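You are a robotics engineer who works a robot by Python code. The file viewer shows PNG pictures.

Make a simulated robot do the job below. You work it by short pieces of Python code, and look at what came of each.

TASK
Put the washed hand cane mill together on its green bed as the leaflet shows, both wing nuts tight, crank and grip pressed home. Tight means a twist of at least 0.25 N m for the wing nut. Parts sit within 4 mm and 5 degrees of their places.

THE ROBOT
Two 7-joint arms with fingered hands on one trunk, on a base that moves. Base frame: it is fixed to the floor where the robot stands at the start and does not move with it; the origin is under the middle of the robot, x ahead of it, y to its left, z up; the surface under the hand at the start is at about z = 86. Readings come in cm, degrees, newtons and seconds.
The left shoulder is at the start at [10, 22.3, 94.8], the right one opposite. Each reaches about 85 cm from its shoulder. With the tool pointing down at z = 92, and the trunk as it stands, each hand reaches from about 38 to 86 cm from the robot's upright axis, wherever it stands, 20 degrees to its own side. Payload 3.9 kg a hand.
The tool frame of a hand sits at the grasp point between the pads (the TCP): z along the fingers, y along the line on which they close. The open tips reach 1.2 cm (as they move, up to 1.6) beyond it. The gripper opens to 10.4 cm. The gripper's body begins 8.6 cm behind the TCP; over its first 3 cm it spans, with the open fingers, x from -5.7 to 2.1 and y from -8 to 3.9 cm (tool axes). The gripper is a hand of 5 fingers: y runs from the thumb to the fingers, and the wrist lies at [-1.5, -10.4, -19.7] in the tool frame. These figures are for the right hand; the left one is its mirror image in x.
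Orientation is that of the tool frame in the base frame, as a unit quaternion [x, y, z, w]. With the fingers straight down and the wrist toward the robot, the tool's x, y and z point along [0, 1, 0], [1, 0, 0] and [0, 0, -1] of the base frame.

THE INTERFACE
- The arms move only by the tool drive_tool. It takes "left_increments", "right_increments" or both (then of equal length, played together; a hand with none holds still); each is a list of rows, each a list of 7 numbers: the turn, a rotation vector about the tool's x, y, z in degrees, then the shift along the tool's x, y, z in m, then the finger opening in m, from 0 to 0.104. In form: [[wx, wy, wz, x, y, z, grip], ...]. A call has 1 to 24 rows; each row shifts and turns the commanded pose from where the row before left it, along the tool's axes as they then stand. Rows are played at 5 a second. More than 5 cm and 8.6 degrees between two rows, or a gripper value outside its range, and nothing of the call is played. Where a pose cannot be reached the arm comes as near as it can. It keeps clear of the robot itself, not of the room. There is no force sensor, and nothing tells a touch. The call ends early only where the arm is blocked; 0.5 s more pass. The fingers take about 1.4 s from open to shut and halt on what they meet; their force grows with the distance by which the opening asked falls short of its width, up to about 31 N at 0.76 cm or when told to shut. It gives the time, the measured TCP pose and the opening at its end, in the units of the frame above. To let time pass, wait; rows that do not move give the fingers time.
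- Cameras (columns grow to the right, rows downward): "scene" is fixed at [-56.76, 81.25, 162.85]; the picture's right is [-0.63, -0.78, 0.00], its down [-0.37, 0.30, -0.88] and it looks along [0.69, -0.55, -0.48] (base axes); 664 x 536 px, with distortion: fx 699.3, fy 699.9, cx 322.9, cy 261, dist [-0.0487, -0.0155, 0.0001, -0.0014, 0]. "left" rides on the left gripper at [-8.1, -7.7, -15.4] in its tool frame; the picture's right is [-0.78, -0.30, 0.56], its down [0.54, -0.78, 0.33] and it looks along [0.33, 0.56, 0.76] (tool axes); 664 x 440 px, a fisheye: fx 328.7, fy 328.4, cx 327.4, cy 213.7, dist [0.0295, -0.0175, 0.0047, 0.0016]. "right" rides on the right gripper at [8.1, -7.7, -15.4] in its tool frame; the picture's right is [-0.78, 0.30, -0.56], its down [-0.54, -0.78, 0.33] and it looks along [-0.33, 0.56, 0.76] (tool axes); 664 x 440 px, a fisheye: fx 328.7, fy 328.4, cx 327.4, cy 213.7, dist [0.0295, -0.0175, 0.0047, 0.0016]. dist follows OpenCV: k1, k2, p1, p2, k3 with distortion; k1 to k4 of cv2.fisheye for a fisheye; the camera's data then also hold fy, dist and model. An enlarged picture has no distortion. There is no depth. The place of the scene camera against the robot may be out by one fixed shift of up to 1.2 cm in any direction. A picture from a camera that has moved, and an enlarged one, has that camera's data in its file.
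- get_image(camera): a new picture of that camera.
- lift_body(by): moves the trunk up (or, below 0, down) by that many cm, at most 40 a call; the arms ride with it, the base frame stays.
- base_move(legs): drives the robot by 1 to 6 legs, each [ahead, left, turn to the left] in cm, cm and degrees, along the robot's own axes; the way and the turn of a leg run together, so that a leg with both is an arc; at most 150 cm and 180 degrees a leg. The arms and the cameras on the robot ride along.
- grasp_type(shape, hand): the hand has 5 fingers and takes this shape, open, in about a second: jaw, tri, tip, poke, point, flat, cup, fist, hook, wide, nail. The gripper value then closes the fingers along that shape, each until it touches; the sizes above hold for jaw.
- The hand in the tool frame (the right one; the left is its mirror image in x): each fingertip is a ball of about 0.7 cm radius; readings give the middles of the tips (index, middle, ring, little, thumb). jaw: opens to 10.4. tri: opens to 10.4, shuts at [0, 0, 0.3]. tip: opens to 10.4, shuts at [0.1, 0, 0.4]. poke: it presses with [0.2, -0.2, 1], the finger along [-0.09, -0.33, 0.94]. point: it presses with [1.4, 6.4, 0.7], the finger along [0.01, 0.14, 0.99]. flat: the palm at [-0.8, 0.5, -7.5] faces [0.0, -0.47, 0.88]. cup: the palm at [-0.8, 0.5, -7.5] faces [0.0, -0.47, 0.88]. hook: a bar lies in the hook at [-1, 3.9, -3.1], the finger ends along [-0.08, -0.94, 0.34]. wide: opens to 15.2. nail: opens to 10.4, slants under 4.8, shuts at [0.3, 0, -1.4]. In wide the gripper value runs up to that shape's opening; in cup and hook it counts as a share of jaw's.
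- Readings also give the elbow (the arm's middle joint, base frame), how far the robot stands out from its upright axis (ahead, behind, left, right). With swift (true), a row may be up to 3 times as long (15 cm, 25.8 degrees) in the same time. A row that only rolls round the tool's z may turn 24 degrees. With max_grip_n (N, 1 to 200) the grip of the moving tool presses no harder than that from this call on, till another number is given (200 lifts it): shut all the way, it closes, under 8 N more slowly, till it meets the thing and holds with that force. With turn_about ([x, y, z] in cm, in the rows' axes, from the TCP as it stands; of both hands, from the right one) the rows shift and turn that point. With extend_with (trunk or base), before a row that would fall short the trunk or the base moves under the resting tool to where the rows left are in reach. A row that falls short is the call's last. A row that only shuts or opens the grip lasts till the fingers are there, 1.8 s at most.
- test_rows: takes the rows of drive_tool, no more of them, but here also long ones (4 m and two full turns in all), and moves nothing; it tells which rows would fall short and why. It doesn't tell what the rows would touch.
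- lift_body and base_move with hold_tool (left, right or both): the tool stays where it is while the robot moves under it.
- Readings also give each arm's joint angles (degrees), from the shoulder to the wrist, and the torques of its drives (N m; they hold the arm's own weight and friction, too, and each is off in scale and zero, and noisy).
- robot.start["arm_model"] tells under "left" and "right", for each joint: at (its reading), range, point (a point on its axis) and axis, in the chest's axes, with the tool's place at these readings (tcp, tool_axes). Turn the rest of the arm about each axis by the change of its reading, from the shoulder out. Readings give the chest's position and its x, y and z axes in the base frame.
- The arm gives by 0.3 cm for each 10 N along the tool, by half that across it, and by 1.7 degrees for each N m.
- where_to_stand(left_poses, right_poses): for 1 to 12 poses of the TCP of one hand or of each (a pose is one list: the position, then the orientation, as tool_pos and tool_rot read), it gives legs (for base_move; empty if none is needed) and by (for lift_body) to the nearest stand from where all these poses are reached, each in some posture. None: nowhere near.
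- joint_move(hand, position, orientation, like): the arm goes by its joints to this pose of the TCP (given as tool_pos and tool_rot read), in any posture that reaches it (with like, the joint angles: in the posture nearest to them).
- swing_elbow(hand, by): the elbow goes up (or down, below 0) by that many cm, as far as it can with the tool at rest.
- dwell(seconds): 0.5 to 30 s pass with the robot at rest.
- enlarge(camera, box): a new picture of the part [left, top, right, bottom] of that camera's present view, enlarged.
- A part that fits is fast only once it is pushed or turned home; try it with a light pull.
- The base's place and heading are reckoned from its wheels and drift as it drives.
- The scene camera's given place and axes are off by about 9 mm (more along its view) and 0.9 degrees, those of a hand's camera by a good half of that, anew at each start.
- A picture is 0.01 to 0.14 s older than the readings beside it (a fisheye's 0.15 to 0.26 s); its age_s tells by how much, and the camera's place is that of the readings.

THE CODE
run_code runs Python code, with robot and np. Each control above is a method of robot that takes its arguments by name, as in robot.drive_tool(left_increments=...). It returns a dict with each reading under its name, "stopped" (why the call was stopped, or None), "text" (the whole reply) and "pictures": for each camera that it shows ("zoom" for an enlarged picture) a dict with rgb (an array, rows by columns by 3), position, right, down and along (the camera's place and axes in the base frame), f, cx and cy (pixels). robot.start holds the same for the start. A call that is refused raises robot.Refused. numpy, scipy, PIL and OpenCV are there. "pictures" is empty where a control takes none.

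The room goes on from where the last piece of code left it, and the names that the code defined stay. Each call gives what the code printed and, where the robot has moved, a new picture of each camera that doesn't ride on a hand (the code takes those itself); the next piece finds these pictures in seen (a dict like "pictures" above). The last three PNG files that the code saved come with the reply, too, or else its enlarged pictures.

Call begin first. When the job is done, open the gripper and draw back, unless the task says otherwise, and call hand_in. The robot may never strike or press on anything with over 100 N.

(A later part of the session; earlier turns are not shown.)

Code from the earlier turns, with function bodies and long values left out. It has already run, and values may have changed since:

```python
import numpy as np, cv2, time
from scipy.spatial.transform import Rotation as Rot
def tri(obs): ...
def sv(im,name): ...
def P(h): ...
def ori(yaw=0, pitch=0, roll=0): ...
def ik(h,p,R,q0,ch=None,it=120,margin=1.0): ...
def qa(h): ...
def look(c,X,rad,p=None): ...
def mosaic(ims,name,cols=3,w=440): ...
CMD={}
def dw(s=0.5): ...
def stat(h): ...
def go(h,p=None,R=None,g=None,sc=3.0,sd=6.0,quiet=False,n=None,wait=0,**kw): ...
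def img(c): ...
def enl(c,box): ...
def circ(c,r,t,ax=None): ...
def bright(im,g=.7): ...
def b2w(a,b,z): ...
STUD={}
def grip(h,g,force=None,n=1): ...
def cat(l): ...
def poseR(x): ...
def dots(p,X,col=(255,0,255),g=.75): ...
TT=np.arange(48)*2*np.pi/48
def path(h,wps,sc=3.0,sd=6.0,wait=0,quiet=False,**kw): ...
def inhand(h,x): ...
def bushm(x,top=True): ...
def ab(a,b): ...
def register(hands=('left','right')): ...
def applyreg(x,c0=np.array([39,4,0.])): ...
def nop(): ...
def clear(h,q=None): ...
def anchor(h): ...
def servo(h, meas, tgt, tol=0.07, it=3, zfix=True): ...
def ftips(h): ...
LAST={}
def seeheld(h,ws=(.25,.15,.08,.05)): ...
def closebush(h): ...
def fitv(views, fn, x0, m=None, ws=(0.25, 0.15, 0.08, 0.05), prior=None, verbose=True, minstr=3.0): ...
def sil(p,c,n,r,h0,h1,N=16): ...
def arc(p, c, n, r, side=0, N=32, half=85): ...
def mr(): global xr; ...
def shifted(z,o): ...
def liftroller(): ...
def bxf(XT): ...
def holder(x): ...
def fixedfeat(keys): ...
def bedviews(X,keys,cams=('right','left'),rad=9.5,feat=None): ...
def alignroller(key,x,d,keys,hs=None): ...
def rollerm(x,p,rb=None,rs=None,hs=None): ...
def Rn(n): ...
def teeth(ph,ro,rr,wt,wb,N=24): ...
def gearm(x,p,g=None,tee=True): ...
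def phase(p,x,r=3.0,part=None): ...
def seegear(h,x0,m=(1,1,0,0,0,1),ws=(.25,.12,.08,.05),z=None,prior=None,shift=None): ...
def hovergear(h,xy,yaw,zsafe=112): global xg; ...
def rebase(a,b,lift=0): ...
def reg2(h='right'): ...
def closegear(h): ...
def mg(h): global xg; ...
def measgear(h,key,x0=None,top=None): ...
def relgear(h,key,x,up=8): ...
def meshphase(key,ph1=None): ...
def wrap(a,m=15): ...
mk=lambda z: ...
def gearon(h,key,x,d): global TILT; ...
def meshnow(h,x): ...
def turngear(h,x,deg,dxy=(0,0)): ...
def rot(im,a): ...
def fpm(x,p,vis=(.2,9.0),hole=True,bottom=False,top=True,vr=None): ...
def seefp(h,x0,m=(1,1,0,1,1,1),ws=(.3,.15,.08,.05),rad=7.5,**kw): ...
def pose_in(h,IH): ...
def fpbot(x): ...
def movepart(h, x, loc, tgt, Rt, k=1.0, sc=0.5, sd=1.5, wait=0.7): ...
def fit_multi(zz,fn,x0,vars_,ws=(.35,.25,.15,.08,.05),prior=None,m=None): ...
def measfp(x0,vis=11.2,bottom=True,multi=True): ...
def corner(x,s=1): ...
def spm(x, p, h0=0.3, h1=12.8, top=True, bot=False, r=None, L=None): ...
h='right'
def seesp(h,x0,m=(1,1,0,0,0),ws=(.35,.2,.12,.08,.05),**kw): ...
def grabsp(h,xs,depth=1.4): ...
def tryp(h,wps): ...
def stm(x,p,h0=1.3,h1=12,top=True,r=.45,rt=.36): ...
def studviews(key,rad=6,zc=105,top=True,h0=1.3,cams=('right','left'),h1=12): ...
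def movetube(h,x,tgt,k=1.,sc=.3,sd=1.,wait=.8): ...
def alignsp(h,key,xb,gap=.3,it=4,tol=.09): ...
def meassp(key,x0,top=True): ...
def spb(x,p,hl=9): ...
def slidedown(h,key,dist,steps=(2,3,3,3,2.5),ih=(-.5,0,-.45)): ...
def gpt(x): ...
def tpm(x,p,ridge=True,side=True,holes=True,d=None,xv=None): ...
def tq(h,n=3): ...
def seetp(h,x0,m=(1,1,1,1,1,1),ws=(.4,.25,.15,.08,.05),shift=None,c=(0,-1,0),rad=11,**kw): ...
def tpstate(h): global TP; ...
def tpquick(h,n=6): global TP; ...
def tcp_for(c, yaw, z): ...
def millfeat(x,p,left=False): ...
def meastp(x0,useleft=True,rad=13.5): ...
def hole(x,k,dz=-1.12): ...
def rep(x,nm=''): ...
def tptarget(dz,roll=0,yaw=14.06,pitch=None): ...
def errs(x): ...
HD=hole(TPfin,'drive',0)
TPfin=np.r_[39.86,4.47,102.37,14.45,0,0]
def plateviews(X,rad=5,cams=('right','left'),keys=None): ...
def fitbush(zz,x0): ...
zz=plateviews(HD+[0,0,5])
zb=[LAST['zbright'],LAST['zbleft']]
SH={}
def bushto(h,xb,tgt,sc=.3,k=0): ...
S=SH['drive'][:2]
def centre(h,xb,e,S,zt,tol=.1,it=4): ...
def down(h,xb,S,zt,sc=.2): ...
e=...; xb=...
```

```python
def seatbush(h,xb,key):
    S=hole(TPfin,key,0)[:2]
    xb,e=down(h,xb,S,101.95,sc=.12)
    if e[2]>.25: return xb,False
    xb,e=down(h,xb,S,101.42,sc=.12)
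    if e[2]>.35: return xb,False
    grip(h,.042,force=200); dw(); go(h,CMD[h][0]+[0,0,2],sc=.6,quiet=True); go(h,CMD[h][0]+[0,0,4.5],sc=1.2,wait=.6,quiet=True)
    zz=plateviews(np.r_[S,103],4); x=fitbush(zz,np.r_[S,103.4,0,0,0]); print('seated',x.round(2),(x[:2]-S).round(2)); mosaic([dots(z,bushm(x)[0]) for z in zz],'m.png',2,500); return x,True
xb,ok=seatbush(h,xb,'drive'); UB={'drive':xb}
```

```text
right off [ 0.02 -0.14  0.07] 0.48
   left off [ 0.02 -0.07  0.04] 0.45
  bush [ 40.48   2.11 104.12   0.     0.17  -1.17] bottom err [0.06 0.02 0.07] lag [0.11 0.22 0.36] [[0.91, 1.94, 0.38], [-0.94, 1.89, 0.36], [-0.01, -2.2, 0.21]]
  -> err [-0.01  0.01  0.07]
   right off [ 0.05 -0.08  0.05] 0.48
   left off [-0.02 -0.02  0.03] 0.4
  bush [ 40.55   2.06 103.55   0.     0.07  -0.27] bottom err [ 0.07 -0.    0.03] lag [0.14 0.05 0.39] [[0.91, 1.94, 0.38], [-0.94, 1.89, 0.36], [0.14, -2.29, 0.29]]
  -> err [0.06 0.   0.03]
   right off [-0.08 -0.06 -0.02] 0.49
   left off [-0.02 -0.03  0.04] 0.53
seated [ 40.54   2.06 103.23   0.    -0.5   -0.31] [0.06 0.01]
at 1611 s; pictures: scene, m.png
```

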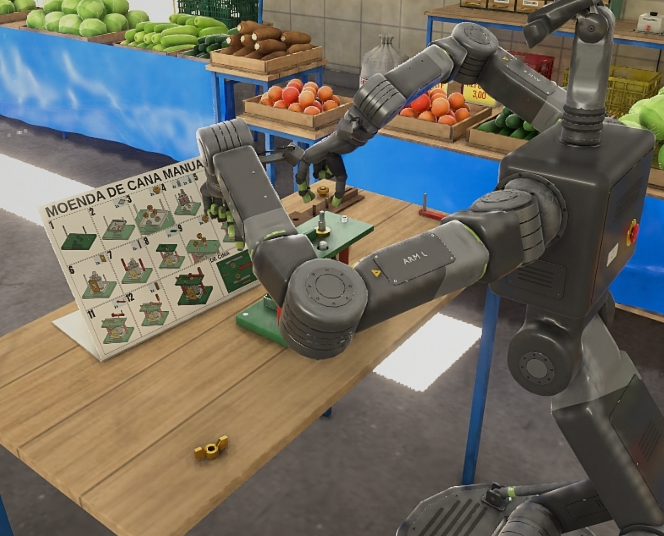

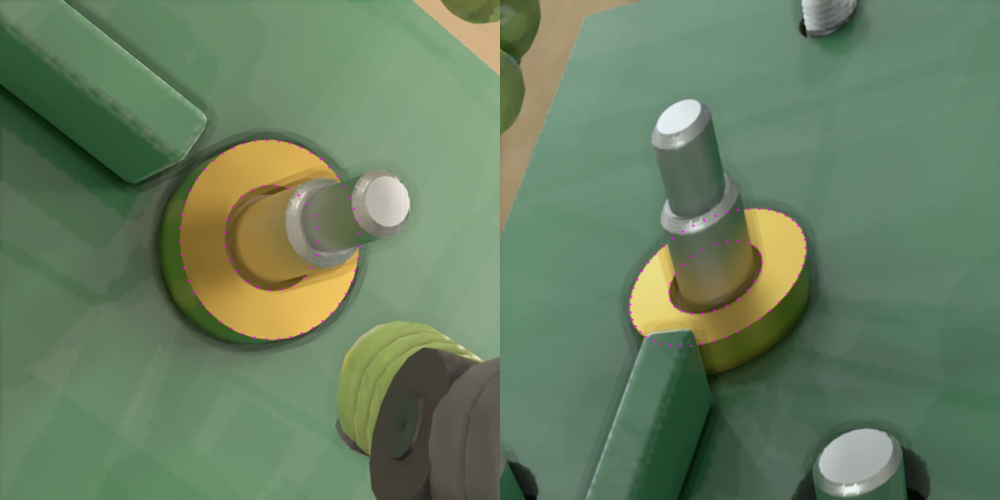

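```python
path(h,[(np.r_[CMD[h][0][:2],114],ori(24)),(np.r_[ab(42,-24),114],ori(35))],wait=.5)
path('left',[(np.r_[ab(36,16),112],ori(-15))],wait=.5)
rebase(2.5,-22,0); dw()
register(); dw()
zz=bedviews(b2w(0,0,95),()); zz=plateviews(HD+[0,0,1],8)
mosaic([img('left')['rgb'],img('right')['rgb']],'m.png',2,664)
```

```text
R t1615 [ 46.85 -12.76 114.22] ypr [34.6 -0.   0. ] g 4.07 e [0.27 0.32 0.22] [ 0.   0.  -0.4] q [119  30 -94 108  83 -73  62]
L t1616 [ 30.88  24.32 112.11] ypr [-15.1   0.1  -0.1] g 3.76 e [-0.15  0.06  0.11] [-0.1 -0.1 -0.1] q [ 75  87 -47 114 101 -77   0]
base [  8.12 -20.92  13.97] [51.8, 36.6, 61.7, 42.7]
Traceback (most recent call last):
  File "code215", line 4, in <module>
    register(); dw()
    ~~~~~~~~^^
  File "code51", line 7, in leafobs
    g=lrect(p); out=[]
  File "code13", line 3, in lrect
    def lrect(p): return cv2.cvtColor(rect(p,LP[0],LP[1],LP[2],-30,25,-20,20,S),cv2.COLOR_RGB2GRAY)
                                      ~~~~^^^^^^^^^^^^^^^^^^^^^^^^^^^^^^^^^^^^^
  File "code12", line 26, in rect
    U,V=np.meshgrid(u0+np.arange(int((u1-u0)*s))/s,v0+np.arange(int((v1-v0)*s))/s)
                                 ~~~^^^^^^^^^^^
TypeError: only length-1 arrays can be converted to Python scalars
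at 1619 s; pictures: scene, 3356_zoom.png
```

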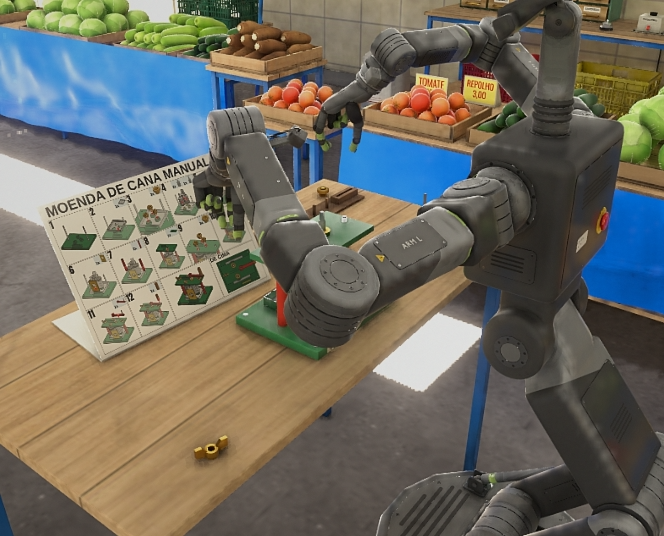

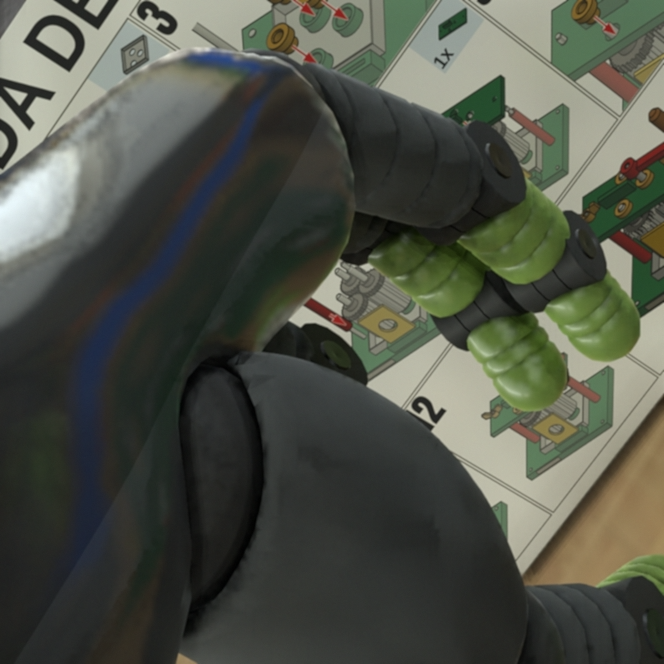

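```python
import types,dis
def gl(f):
    out=set()
    def rec(c):
        for i in dis.get_instructions(c):
            if i.opname=='LOAD_GLOBAL': out.add(i.argval)
        for k in c.co_consts:
            if isinstance(k,types.CodeType): rec(k)
    rec(f.__code__); return out
mine={'S','T','R','B','G','TC','TV','FV','SP','SH','RL','RB','CB','HL','HD','LC','FP','TP','UB','base','keys','res','tg','off','m','GV','TGT','Rp','Rt','Rc','t0','down','centre','hole','rep','errs','corner','tq','rot','stm'}
for n,f in list(globals().items()):
    if isinstance(f,types.FunctionType) and f.__globals__ is globals():
        g=gl(f)&mine
        if g: print(n,g,end='; ')
def regplate(cams=('right','left')):
    xs_=[]
    for c in cams:
        z=look(c,TPfin[:3],13)
        if z is None: continue
        x=fitv([z],lambda x,p:tpm(x,p,ridge=False,xv=TPfin),TPfin,(1,1,1,1,0,0),ws=(1.0,.6,.35,.2,.1,.06),prior=[1,1,.2,2,1,1],verbose=False); print(c,(x-TPfin).round(2),round(fitv.inl,2)); xs_.append(x-TPfin); LAST['rp'+c]=dots(z,tpm(x,z)[0])
    return np.mean(xs_,0)
d=regplate(); mosaic([LAST['rpright'],LAST['rpleft']],'m.png',2,600)
```

```text
lrect {'S'}; lpt {'S'}; poses {'TP'}; bushface {'RL'}; fres {'RL'}; corner {'LC'}; studviews {'stm'}; meassp {'stm'}; gpt {'GV'}; tpstate {'TP'}; tpquick {'TP'}; meastp {'rep'}; rep {'hole'}; tptarget {'TP'}; errs {'hole'}; seatbush {'down', 'hole'}; right [-0.08 -0.11 -0.02 -0.21  0.    0.  ] 0.68
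left [-0.21 -0.09  0.07 -0.26  0.    0.  ] 0.45
at 1619 s; pictures: m.png
```

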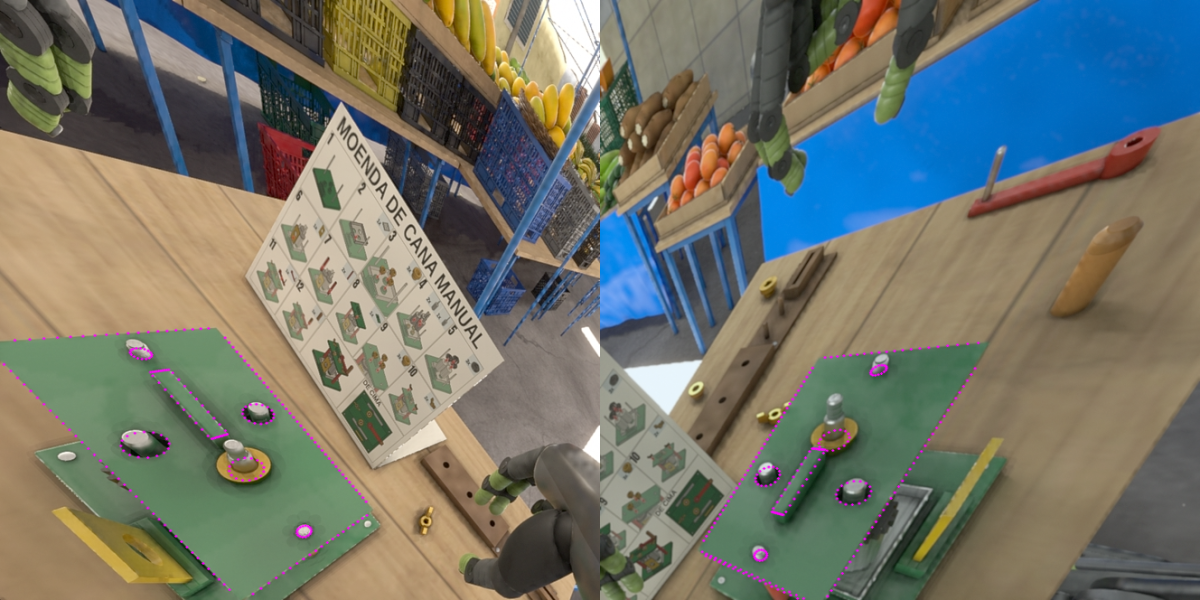

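```python
def applyplate(d):
    Ri=Rot.from_euler('z',-d[3],degrees=True); t=-Ri.apply([d[0],d[1],0]); applyreg([t[0],t[1],-d[3]])
applyplate(d); dw(); anchor('left'); anchor('right'); dw(); d=regplate()
B3=np.array([85.66,-34.76,88.1]); print(np.round(ik(h,B3,ori(4),qa(h),it=150)[0]),tryp(h,[(np.r_[ab(60,-44),108],ori(10)),(np.r_[B3[:2],99],ori(4)),(B3-[0,0,.3],ori(4))]))
nop()
```

```text
L t1620 [ 36.45  24.53 112.17] ypr [-14.9  -0.    0. ] g 3.76 e [-0.04 -0.01 -0.01] [0.  0.  0.1] q [ 75  88 -47 114 101 -77  -1]
R t1621 [ 52.85 -12.44 114.03] ypr [35.8 -0.1 -0.1] g 4.07 e [ 0.14 -0.11 -0.13] [-0.1  0.1 -0.2] q [116  30 -91 108  82 -75  61]
right [ 0.23  0.11 -0.05  0.08  0.    0.  ] 0.64
left [ 0.04 -0.07  0.08  0.13  0.    0.  ] 0.47
[ 75.  25. -68.  35.  55. -51.  24.] every row is in reach
at 1621 s; pictures: scene, n.png
```

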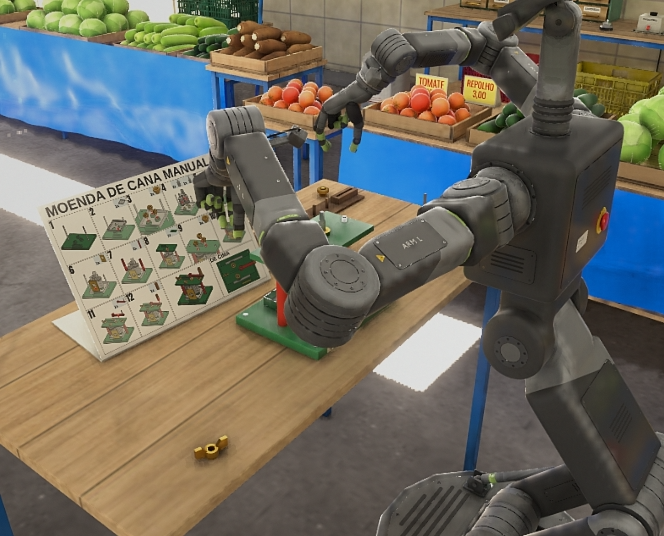

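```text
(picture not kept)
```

```python
def hoverbush2(h,B,yaw,via=(),op=.042):
    B=np.array(B,float); R=ori(yaw); grip(h,op,force=200); p=np.r_[B[:2],0]
    path(h,list(via)+[(p+[0,0,99],R),(p+[0,0,B[2]+4],R)],wait=.5); st={'B':B}
    def m():
        z=look(h,st['B'],4); LAST['z']=z
        st['B']=fitv([z],lambda x,p:bushm(x),np.r_[st['B'],0,0,0],[1,1,1,0,0,0],ws=(.6,.3,.15,.08,.05),prior=[.5,.5,.15,1,1,1],verbose=False)[:3]; print('  bush',st['B'].round(2),round(fitv.inl,2)); return st['B']
    B=m(); go(h,CMD[h][0]+(B-P(h))+[0,0,1.8],sc=1,wait=.5,quiet=True); B=servo(h,m,[0,.05],tol=.15,it=1)
    return B,m
B,mb=hoverbush2(h,B3,4,via=[(np.r_[ab(60,-44),108],ori(10))]); stat(h)
sv(dots(LAST['z'],bushm(np.r_[B,0,0,0])[0]),'m.png')
```

```text
R t1628 [ 85.44 -34.97  91.93] ypr [ 4.  -0.1 -0.2] g 4.07 e [-0.22 -0.21 -0.17] [-0.2  0.1  0. ] q [ 88  30 -98  43  76 -47  32]
  bush [ 86.03 -34.52  88.07] 1.0
  bush [ 85.88 -34.39  88.01] 0.94
  servo [ 0.16 -0.38]
  bush [ 86.05 -34.5   88.09] 1.0
  servo [-0.24 -0.04]
R t1630 [ 86.03 -34.25  89.96] ypr [ 4.  -0.1 -0.2] g 4.07 e [ 0.13 -0.06 -0.08] [-0.2  0.1  0. ] q [ 85  26 -97  37  77 -46  30]
at 1630 s; pictures: scene, m.png
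```

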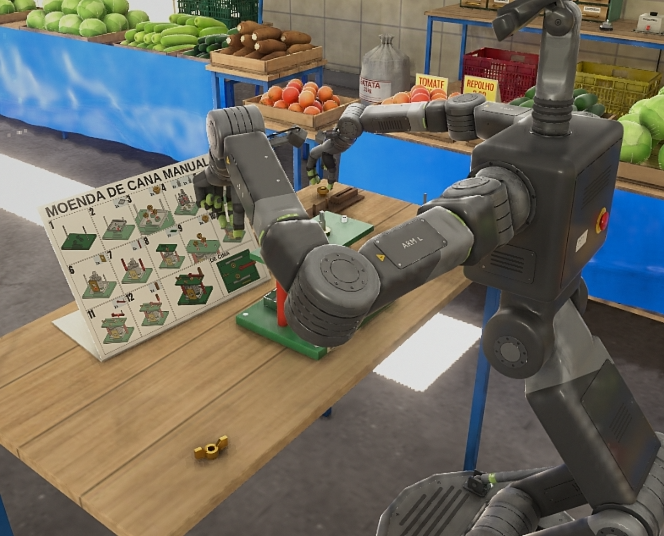

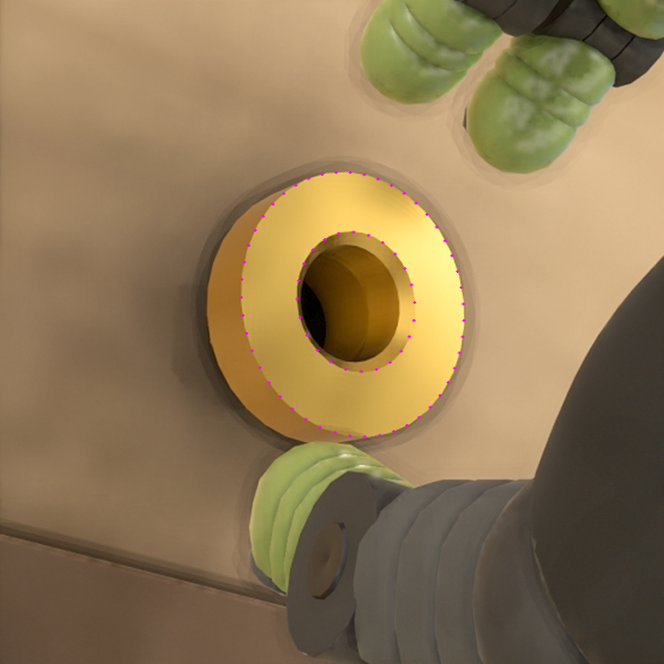

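```python
def pickbush(h,B,mb):
    e=B-P(h); go(h,CMD[h][0]+e*[.6,.6,1]+[0,0,.05],sc=.4,wait=.5); B=servo(h,mb,[0,.05],tol=.12,it=2); print('dz',(P(h)-B)[2].round(2))
    if abs((P(h)-B)[2]-.03)>.12: go(h,CMD[h][0]+[0,0,.03-(P(h)-B)[2]],sc=.1,wait=.5,quiet=True)
    return closebush(h)
xb=pickbush(h,B,mb); key='far'; Hh=hole(TPfin,key,0); R=ori(104)
path(h,[(np.r_[CMD[h][0][:2],98],CMD[h][1]),(np.r_[ab(60,-42),108],ori(25)),(np.r_[ab(48,-26),112.5],ori(80)),(np.r_[Hh[:2],112.5],R),(np.r_[Hh[:2],107.2],R)],sc=2.2,wait=.7); print(clear(h))
xb=seeheld(h); print(inhand(h,xb)[0]); zz=plateviews(Hh+[0,0,3],5); xb=fitbush(zz,xb); print(xb)
mosaic([dots(z,bushm(xb)[0]) for z in zz],'m.png',2,600)
```

```text
R t1632 [ 86.08 -34.36  88.09] ypr [ 4.  -0.1 -0.2] g 4.07 e [ 0.16 -0.02 -0.14] [-0.2  0.1  0. ] q [ 83  25 -97  35  77 -44  29]
  bush [ 85.98 -34.42  88.06] 0.96
  servo [-0.05 -0.16]
  bush [ 86.   -34.56  87.97] 0.96
  servo [-0.19  0.12]
  bush [ 86.07 -34.45  88.07] 0.96
  servo [0.24 0.01]
dz 0.12
2.51 [[0.97, 2.02, 0.43], [-0.87, 1.98, 0.39], [0.01, -2.09, 0.3]]
fit [85.804, -34.463, 89.598, 0.0, 0.898, -1.088] inl 0.85 med 0.003
in hand [ 0.09  0.03 -0.09] 2.51
R t1651 [ 43.14   7.65 106.89] ypr [103.7   0.1  -0.1] g 2.56 e [ 0.25  0.13 -0.31] [ 0.1 -0.1 -0.3] q [100   0 -86  78 105 -59 -13]
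({'L': [24.5, 18.7, 21.4], 'R': [17.8, 14.8, 17.3]}, 'elbow z 124')
fit [43.008, 7.665, 106.996, 0.0, -0.237, -0.694] inl 0.78 med 0.005
[ 0.13  0.05 -0.11]
   right off [0.16 0.06 0.07] 0.38
   left off [-0.   -0.05  0.1 ] 0.5
[ 42.84   7.62 106.86   0.    -1.57   0.33]
at 1651 s; pictures: scene, m.png
```

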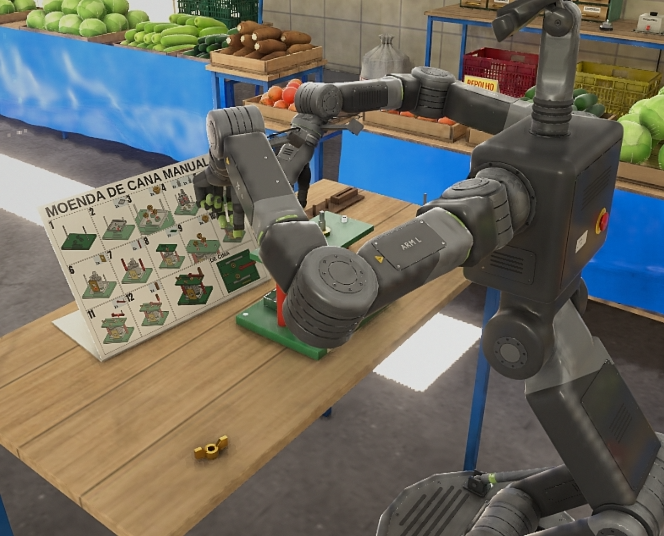

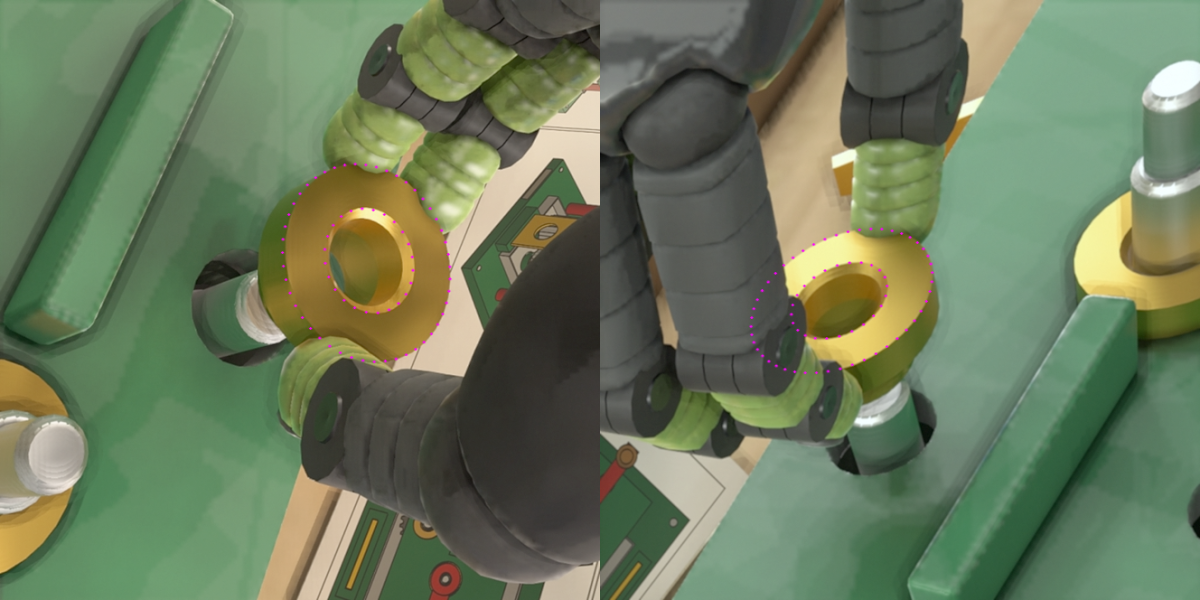

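```python
def fitshaft(h,xb,key):
    Sx=SH[key][:2]; xb,e=bushto(h,xb,np.r_[Sx,103.85],sc=.2,k=.5); xb,e=centre(h,xb,e,Sx,103.8,tol=.09)
    xb,e=down(h,xb,Sx,102.8,sc=.15)
    if e[2]>.3: return xb,False
    return seatbush(h,xb,key)
xb,ok=fitshaft(h,xb,'far'); UB['far']=xb; print(ok)
```

```text
right off [0.11 0.23 0.12] 0.34
   left off [-0.   -0.06  0.11] 0.46
  bush [ 42.67   7.46 106.16   0.     0.7   -1.24] bottom err [-0.27 -0.06  0.21] lag [ 0.05  0.13 -0.06] [[1.03, 1.98, 0.46], [-0.8, 1.91, 0.42], [0.09, -2.07, 0.31]]
   right off [0.13 0.08 0.03] 0.34
   left off [ 0.   -0.04  0.1 ] 0.48
  bush [ 42.85   7.39 106.03   0.     0.97  -1.1 ] bottom err [ 0.   -0.1   0.13] lag [ 0.02 -0.04 -0.01] [[1.03, 1.98, 0.46], [-0.8, 1.91, 0.42], [0.09, -2.07, 0.31]]
   right off [0.21 0.13 0.08] 0.32
   left off [-0.   -0.05  0.1 ] 0.46
  bush [ 42.94   7.49 105.87   0.    -0.5    0.76] bottom err [ 0.08  0.09 -0.03] lag [-0.01  0.02  0.06] [[0.92, 1.99, 0.33], [-0.94, 1.99, 0.22], [0.09, -2.07, 0.31]]
   right off [0.33 0.04 0.04] 0.31
   left off [-0.01 -0.05  0.1 ] 0.45
  bush [ 42.98   7.42 104.93   0.     1.76  -0.29] bottom err [-0.03 -0.09  0.03] lag [ 0.01 -0.13  0.13] [[0.92, 1.99, 0.33], [-0.87, 1.85, 0.46], [-0.1, -2.11, 0.32]]
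  -> err [-0.   -0.06  0.03]
   right off [ 0.12  0.03 -0.06] 0.32
   left off [-0.   -0.06  0.11] 0.45
  bush [ 42.91   7.58 104.08   0.     1.13  -0.71] bottom err [-0.04  0.1   0.03] lag [0.05 0.21 0.07] [[0.92, 1.99, 0.33], [-0.87, 1.85, 0.46], [0.0, -2.08, 0.36]]
  -> err [-0.03  0.03  0.03]
   right off [0.24 0.21 0.02] 0.35
   left off [-0.   -0.03  0.1 ] 0.45
  bush [ 42.92   7.61 103.52   0.     1.14  -0.65] bottom err [0.   0.04 0.  ] lag [0.01 0.2  0.04] [[0.92, 1.99, 0.33], [-0.87, 1.81, 0.37], [-0.03, -2.19, 0.35]]
  -> err [-0.02  0.06  0.  ]
   right off [ 0.22  0.   -0.13] 0.35
   left off [ 0.   -0.04  0.11] 0.46
seated [ 42.85   7.58 103.25   0.    -0.16  -0.26] [-0.04  0.05]
True
at 1669 s; pictures: scene, m.png
```

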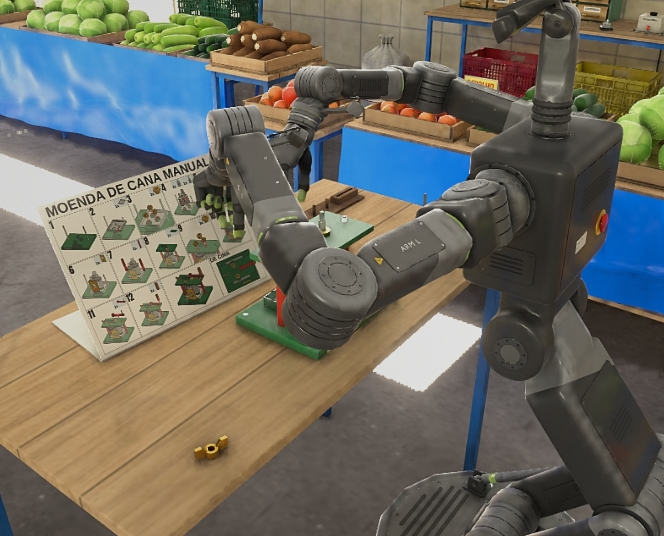

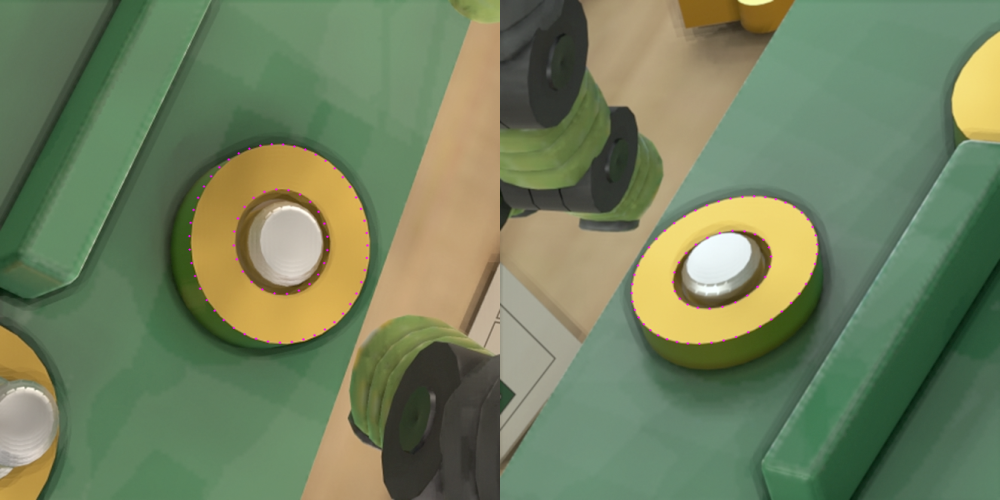

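```python
path(h,[(np.r_[CMD[h][0][:2],114],ori(104)),(np.r_[ab(46,-34),114],ori(40))],wait=.5)
rebase(2.8,-9,0); path('left',[(np.r_[ab(41,16),112],ori(-22))],wait=.5)
d=regplate(); applyplate(d); dw(); anchor('left'); anchor('right'); dw(); d=regplate()
B2=np.array([81.3,-9.0,88.1]); print(np.round(ik(h,B2,ori(14),qa(h),it=150)[0]),tryp(h,[(np.r_[ab(60,-30),108],ori(14)),(np.r_[B2[:2],99],ori(14)),(B2-[0,0,.3],ori(14))]))
nop()
```

```text
R t1673 [ 52.89 -21.77 113.91] ypr [40.1 -0.1 -0.3] g 4.02 e [ 0.01  0.04 -0.09] [-0.3 -0.1  0.1] q [120  48 -95 117  88 -70  48]
base [ 4.81 -8.41 14.5 ] [49.6, 36.6, 61.7, 51.4]
L t1678 [ 36.11  25.66 112.15] ypr [-22.3   0.1  -0.3] g 3.76 e [0.23 0.18 0.15] [-0.3  0.1 -0.3] q [ 78  71 -46 123  94 -83  15]
right [ 0.2  -0.07  0.05  0.03  0.    0.  ] 0.57
left [0.1  0.03 0.03 0.04 0.   0.  ] 0.58
L t1679 [ 36.02  25.68 112.16] ypr [-22.3   0.1  -0.3] g 3.76 e [ 0.04 -0.01  0.  ] [-0.3  0.1 -0.3] q [ 78  71 -46 122  94 -83  15]
R t1680 [ 49.25  -8.91 113.91] ypr [40.  -0.1 -0. ] g 4.02 e [ 0.03 -0.    0.03] [-0.1  0.  -0. ] q [119  48 -92 117  88 -71  48]
right [ 0.06 -0.04  0.02  0.01  0.    0.  ] 0.57
left [ 0.03 -0.04  0.22 -0.03  0.    0.  ] 0.62
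[ 79.   7. -68.  18.  58. -48.  14.] every row is in reach
at 1680 s; pictures: scene, n.png
```

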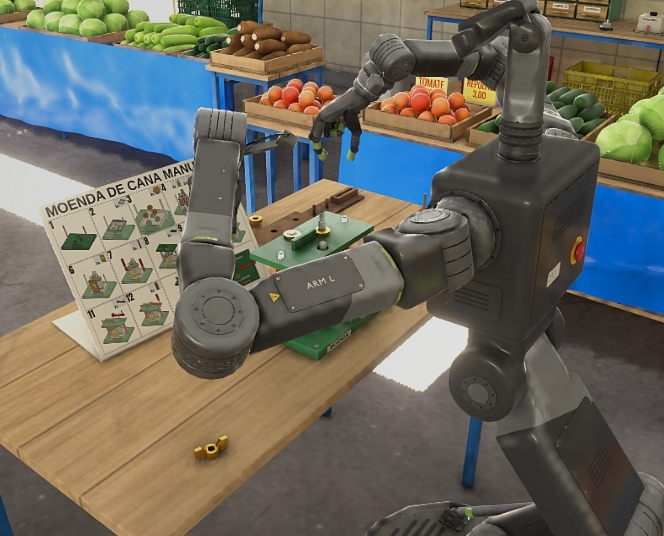

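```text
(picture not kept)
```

```python
B,mb=hoverbush2(h,B2,14,via=[(np.r_[ab(60,-30),108],ori(14))]); stat(h); print(clear(h))
mosaic([dots(LAST['z'],bushm(np.r_[B,0,0,0])[0]),img(h)['rgb']],'m.png',2,600)
```

```text
R t1687 [81.34 -8.82 92.23] ypr [14.2 -0.1 -0.2] g 4.04 e [0.04 0.18 0.13] [-0.3  0.1  0.2] q [ 86  12 -94  27  79 -48  21]
  bush [81.27 -8.96 88.11] 0.96
  bush [81.21 -8.97 88.14] 0.94
  servo [ 0.13 -0.02]
R t1688 [81.22 -9.09 89.83] ypr [14.2 -0.3 -0.2] g 4.04 e [-0.02  0.04  0.05] [-0.3  0.2  0.2] q [ 84  11 -93  25  79 -46  20]
({'L': [34.6, 39.1, 35.4], 'R': [16.2, 25.9, 26.8]}, 'elbow z 114')
at 1688 s; pictures: scene, m.png
```

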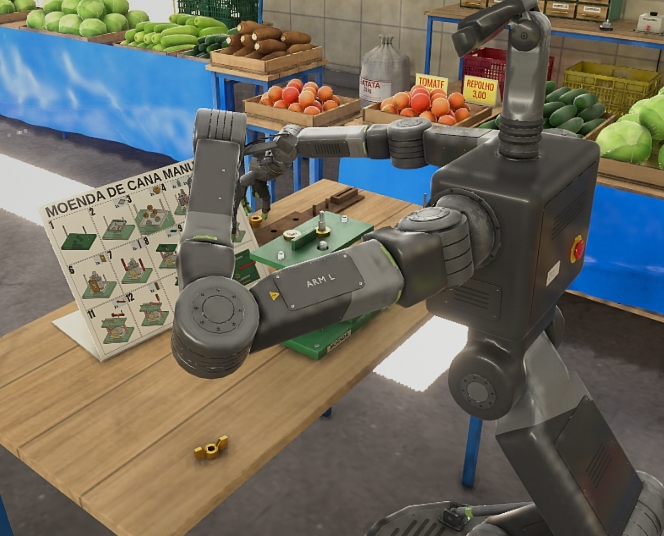

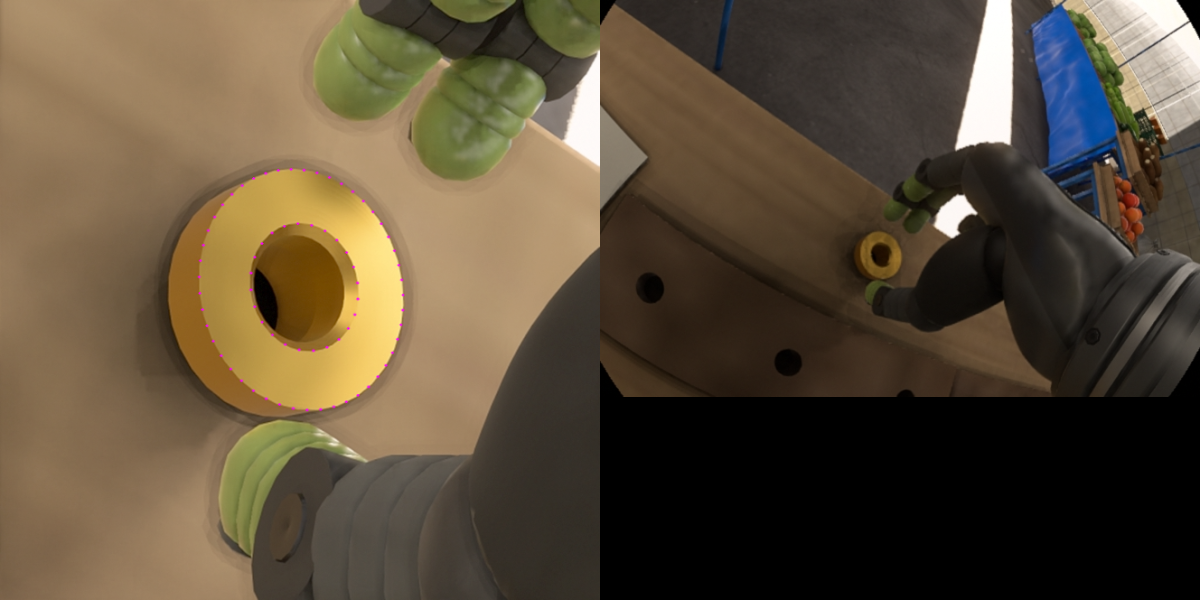

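```python
xb=pickbush(h,B,mb); key='near'; Hh=hole(TPfin,key,0); R=ori(100)
path(h,[(np.r_[CMD[h][0][:2]+[-1,-.25],96],CMD[h][1]),(np.r_[ab(60,-30),108],ori(25)),(np.r_[ab(48,-24),112.5],ori(80)),(np.r_[Hh[:2],112.5],R),(np.r_[Hh[:2],107.2],R)],sc=2.2,wait=.7); print(clear(h))
xb=seeheld(h); print(inhand(h,xb)[0]); zz=plateviews(Hh+[0,0,3],5); xb=fitbush(zz,xb); print(xb)
mosaic([dots(z,bushm(xb)[0]) for z in zz],'m.png',2,600)
```

```text
R t1690 [81.17 -8.97 88.12] ypr [14.2 -0.3 -0.2] g 4.04 e [-0.06  0.09 -0.02] [-0.3  0.2  0.2] q [ 82  10 -92  22  79 -44  19]
  bush [81.28 -9.12 88.14] 0.94
  servo [-0.17  0.02]
  bush [81.32 -9.05 88.08] 0.93
  servo [0.08 0.02]
dz -0.02
2.52 [[0.94, 1.88, 0.42], [-0.76, 1.88, 0.24], [0.07, -2.27, 0.33]]
fit [81.241, -8.991, 89.658, 0.0, 0.714, -0.919] inl 0.88 med 0.004
in hand [ 0.19  0.04 -0.09] 2.45
R t1706 [ 35.69   5.76 107.2 ] ypr [99.9 -0.1  0. ] g 2.47 e [-0.04  0.09 -0.  ] [-0.1 -0.  -0.1] q [105  26 -88 114 102 -55   3]
({'L': [24.5, 18.6, 21.3], 'R': [18.2, 14.6, 17.3]}, 'elbow z 126')
fit [35.51, 5.735, 107.26, 0.0, 0.143, -0.337] inl 0.78 med 0.004
[ 0.18  0.   -0.06]
   right off [0.02 0.06 0.01] 0.39
   left off [ 0.03 -0.04  0.23] 0.42
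[ 35.5    5.7  107.2    0.    -0.52  -0.38]
at 1706 s; pictures: scene, m.png
```

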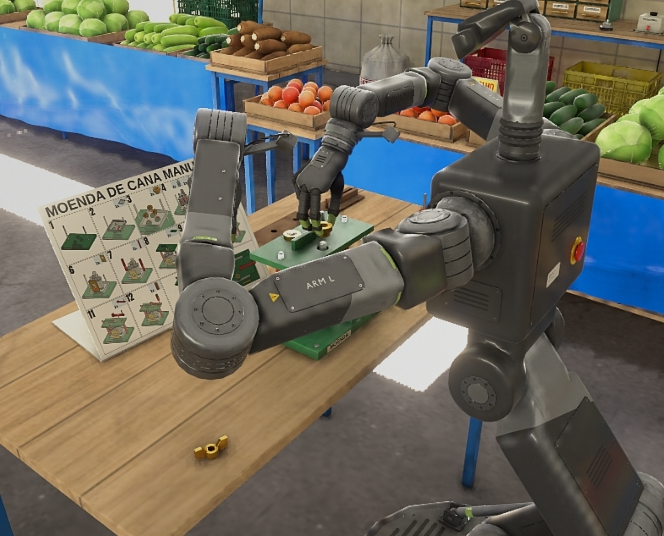

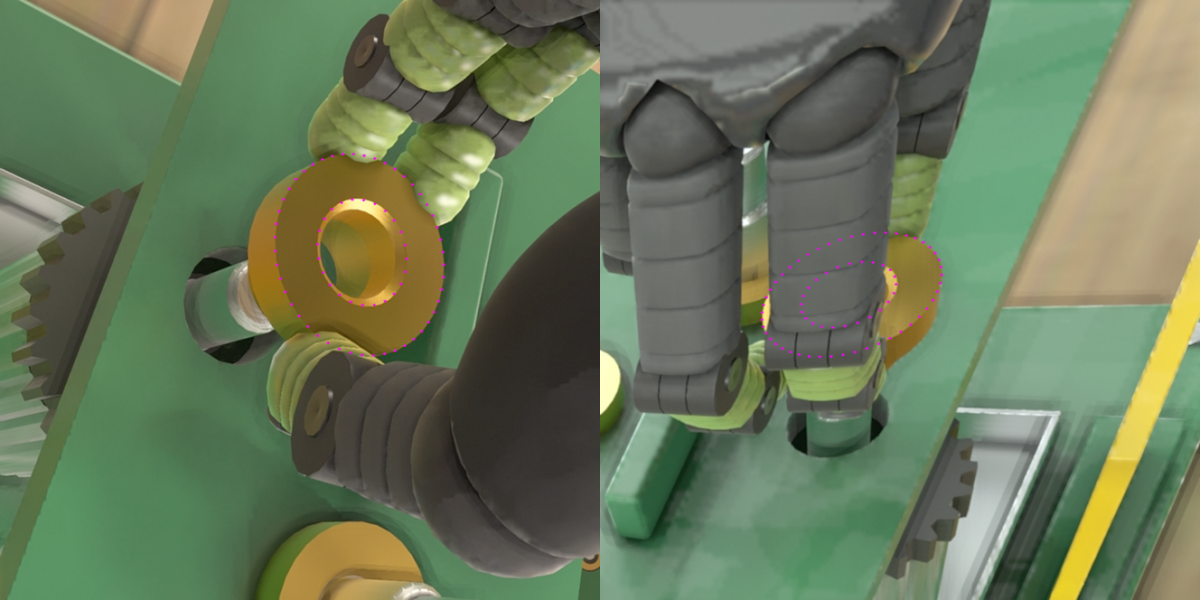

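```python
xb,ok=fitshaft(h,xb,'near'); UB['near']=xb; print(ok)
```

```text
right off [ 0.08  0.05 -0.01] 0.42
   left off [ 0.03 -0.04  0.22] 0.4
  bush [ 35.76   5.63 105.9    0.    -0.33  -0.23] bottom err [ 0.07 -0.03 -0.05] lag [-0.06  0.1  -0.1 ] [[0.92, 1.88, 0.42], [-0.79, 1.74, 0.15], [-0.08, -2.25, 0.28]]
   right off [ 0.07  0.16 -0.01] 0.37
   left off [ 0.03 -0.03  0.22] 0.36
  bush [ 35.72   5.72 104.96   0.    -1.38  -0.19] bottom err [0.03 0.07 0.06] lag [ 0.04 -0.07  0.09] [[0.92, 1.88, 0.42], [-0.89, 1.77, 0.26], [-0.08, -2.25, 0.28]]
  -> err [0.07 0.05 0.06]
   right off [ 0.11 -0.06 -0.12] 0.32
   left off [-0.04  0.05  0.01] 0.36
  bush [ 35.72   5.59 104.02   0.    -1.53   0.03] bottom err [ 0.02 -0.1  -0.03] lag [ 0.   -0.07  0.02] [[0.94, 1.9, 0.56], [-0.79, 1.84, 0.29], [-0.08, -2.25, 0.28]]
  -> err [ 0.05 -0.08 -0.03]
   right off [ 0.18 -0.23 -0.01] 0.39
   left off [-0.05  0.06  0.01] 0.35
  bush [ 35.77   5.66 103.64   0.    -0.48  -0.26] bottom err [0.03 0.03 0.12] lag [0.01 0.02 0.01] [[0.9, 1.83, 0.55], [-0.88, 1.8, 0.3], [-0.08, -2.25, 0.28]]
  -> err [ 0.06 -0.02  0.12]
   right off [-0.01  0.01  0.03] 0.36
   left off [0.13 0.1  0.01] 0.35
seated [ 35.62   5.66 103.23   0.    -0.35  -0.47] [-0.11 -0.02]
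True
at 1722 s; pictures: scene, m.png
```

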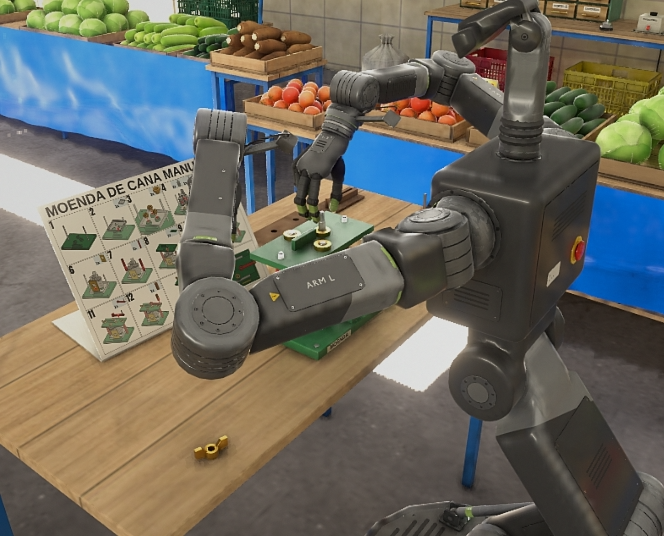

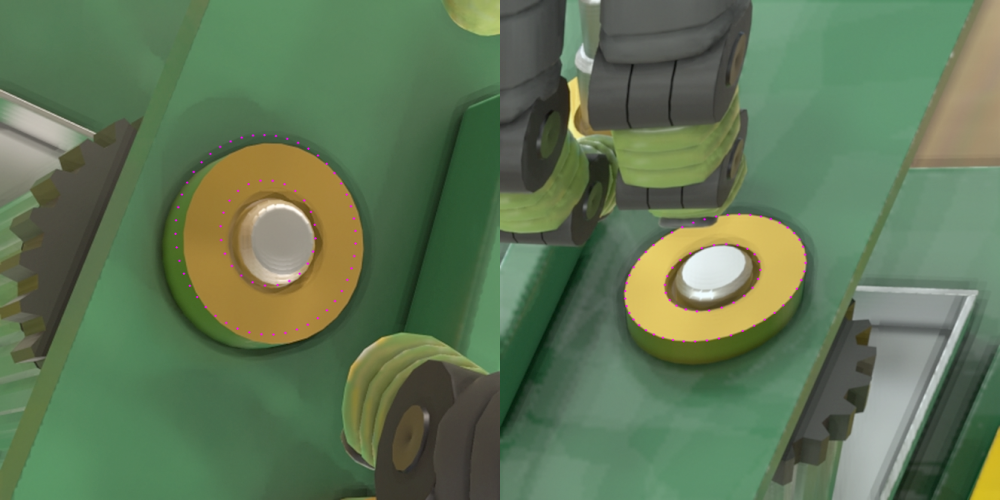

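```python
WN=np.array([60,-9,87.]); WV=[]
zs=look('left',np.r_[STUD['L'][:2],103],1.8)
path(h,[(np.r_[CMD[h][0][:2],113],ori(100)),(np.r_[ab(52,-30),112],ori(60))],wait=.5)
for p,y in [(np.r_[ab(58,-29),95],55),(np.r_[ab(60,-27),94],10)]:
    path(h,[(p+[0,0,8],ori(y)),(p,ori(y))],wait=.6); print(clear(h)); WV.append(look(h,WN,3.6))
mosaic([bright(z['rgb']) for z in WV+[zs]],'m.png',3,560)
```

```text
R t1725 [ 57.78 -16.49 111.9 ] ypr [60.1 -0.   0. ] g 4.22 e [ 0.05 -0.02 -0.1 ] [0.  0.  0.1] q [109  56 -90  99 103 -66  -2]
R t1729 [ 63.33 -14.    95.24] ypr [55.  -0.1 -0. ] g 4.22 e [0.02 0.04 0.24] [-0.1  0.  -0. ] q [ 94  50 -99  91  90 -46   1]
({'L': [39.2, 37.2, 31.9], 'R': [21.5, 19.7, 14.0]}, 'elbow z 119')
R t1733 [ 64.83 -11.57  94.2 ] ypr [ 9.8 -0.1  0.1] g 4.22 e [0.07 0.04 0.2 ] [ 0.1  0.1 -0.2] q [  96   40 -103   95   56  -63   71]
({'L': [30.1, 30.7, 24.6], 'R': [13.6, 14.1, 12.6]}, 'elbow z 120')
at 1733 s; pictures: scene, m.png
```

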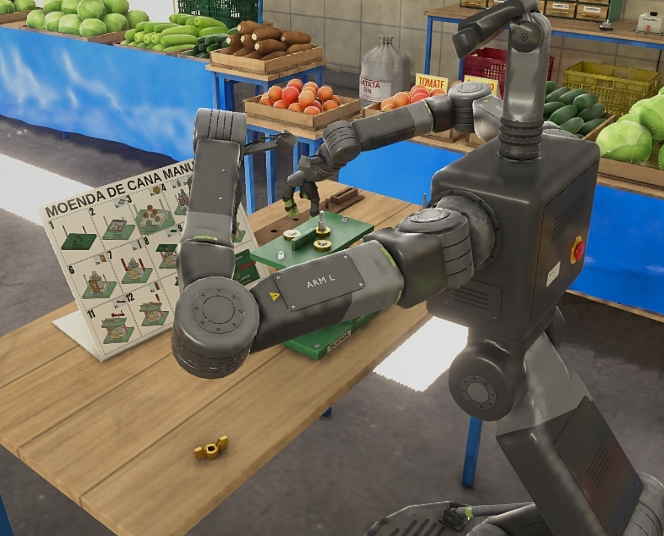

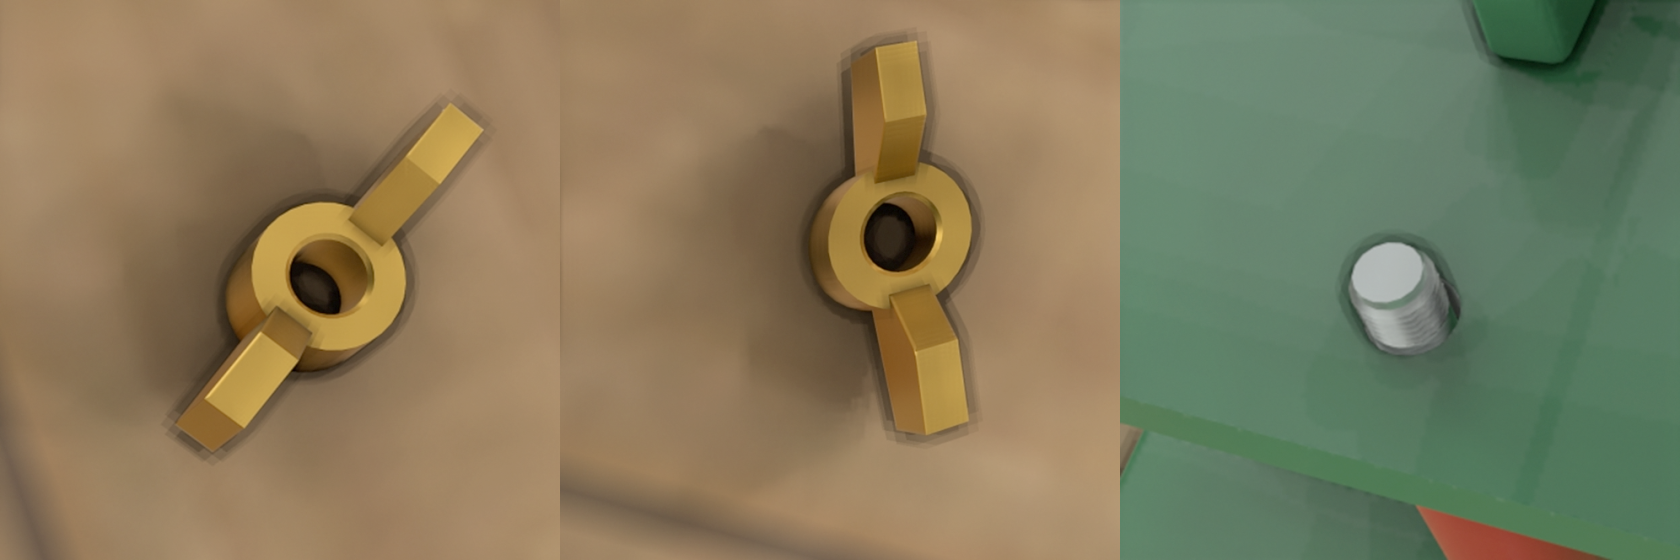

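```python
k=664/560; pts={'hub':((329,276),(340,233)),'fi1':((350,218),(314,180)),'fi2':((383,243),(358,172)),'fr1':((407,157),(324,121)),'fr2':((441,183),(366,115)),'fo1':((450,103),(316,44)),'fo2':((484,130),(358,41)),
'ni1':((278,306),(330,295)),'ni2':((312,333),(370,285)),'nr1':((265,328),(356,349)),'nr2':((300,355),(398,341)),'no1':((205,398),(366,434)),'no2':((245,427),(409,422)),'nb1':((176,426),(335,430))}
W={n:tri([(WV[0],np.array(a)*k),(WV[1],np.array(b)*k)]) for n,(a,b) in pts.items()}
u=W['fo1'][0]+W['fo2'][0]-W['no1'][0]-W['no2'][0]; ang=np.degrees(np.arctan2(u[1],u[0])); print(W['hub'],ang)
for n in W: print(n,Rot.from_euler('z',-ang,degrees=True).apply(W[n][0]-W['hub'][0]).round(2),np.round(W[n][1],2))
xh=fitv(WV,lambda x,p:cat([circ(x[:3],x[3],TT[::2]),circ(x[:3],x[4],TT[::2]),arc(p,x[:3]-[0,0,x[5]],np.array([0,0,1.]),x[3],-1,14)]),np.r_[W['hub'][0],1.,.56,1.1],ws=(.15,.08,.05,.03),prior=[.2,.2,.2,.2,.1,.3])
zl=look('left',WN,4); mosaic([dots(z,np.vstack([circ(xh[:3],xh[3],TT)[0],circ(xh[:3],xh[4],TT)[0],circ(xh[:3]-[0,0,xh[5]],xh[3],TT)[0]])) for z in WV]+[enl('scene',[188,428,236,468])['rgb']],'m.png',3,560)
```

```text
(array([60.34, -9.1 , 87.24]), [0.001, 0.001]) 46.39576361662956
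hub [0. 0. 0.] [0. 0.]
fi1 [0.85 0.29 0.03] [0. 0.]
fi2 [ 0.81 -0.3   0.19] [0.03 0.03]
fr1 [1.62 0.29 1.01] [0.01 0.01]
fr2 [ 1.58 -0.28  1.12] [0.01 0.01]
fo1 [2.75 0.29 0.96] [0.02 0.02]
fo2 [ 2.68 -0.3   1.09] [0.01 0.01]
ni1 [-0.83  0.28  0.12] [0.01 0.01]
ni2 [-0.84 -0.3   0.13] [0. 0.]
nr1 [-1.58  0.28  1.16] [0.01 0.01]
nr2 [-1.62 -0.26  1.29] [0. 0.]
no1 [-2.71  0.28  1.1 ] [0. 0.]
no2 [-2.72 -0.3   1.17] [0. 0.]
nb1 [-2.72  0.27 -0.45] [0.02 0.02]
fit [60.33, -9.11, 87.26, 1.05, 0.54, 1.22] inl 0.81 med 0.003
at 1733 s; pictures: m.png
```

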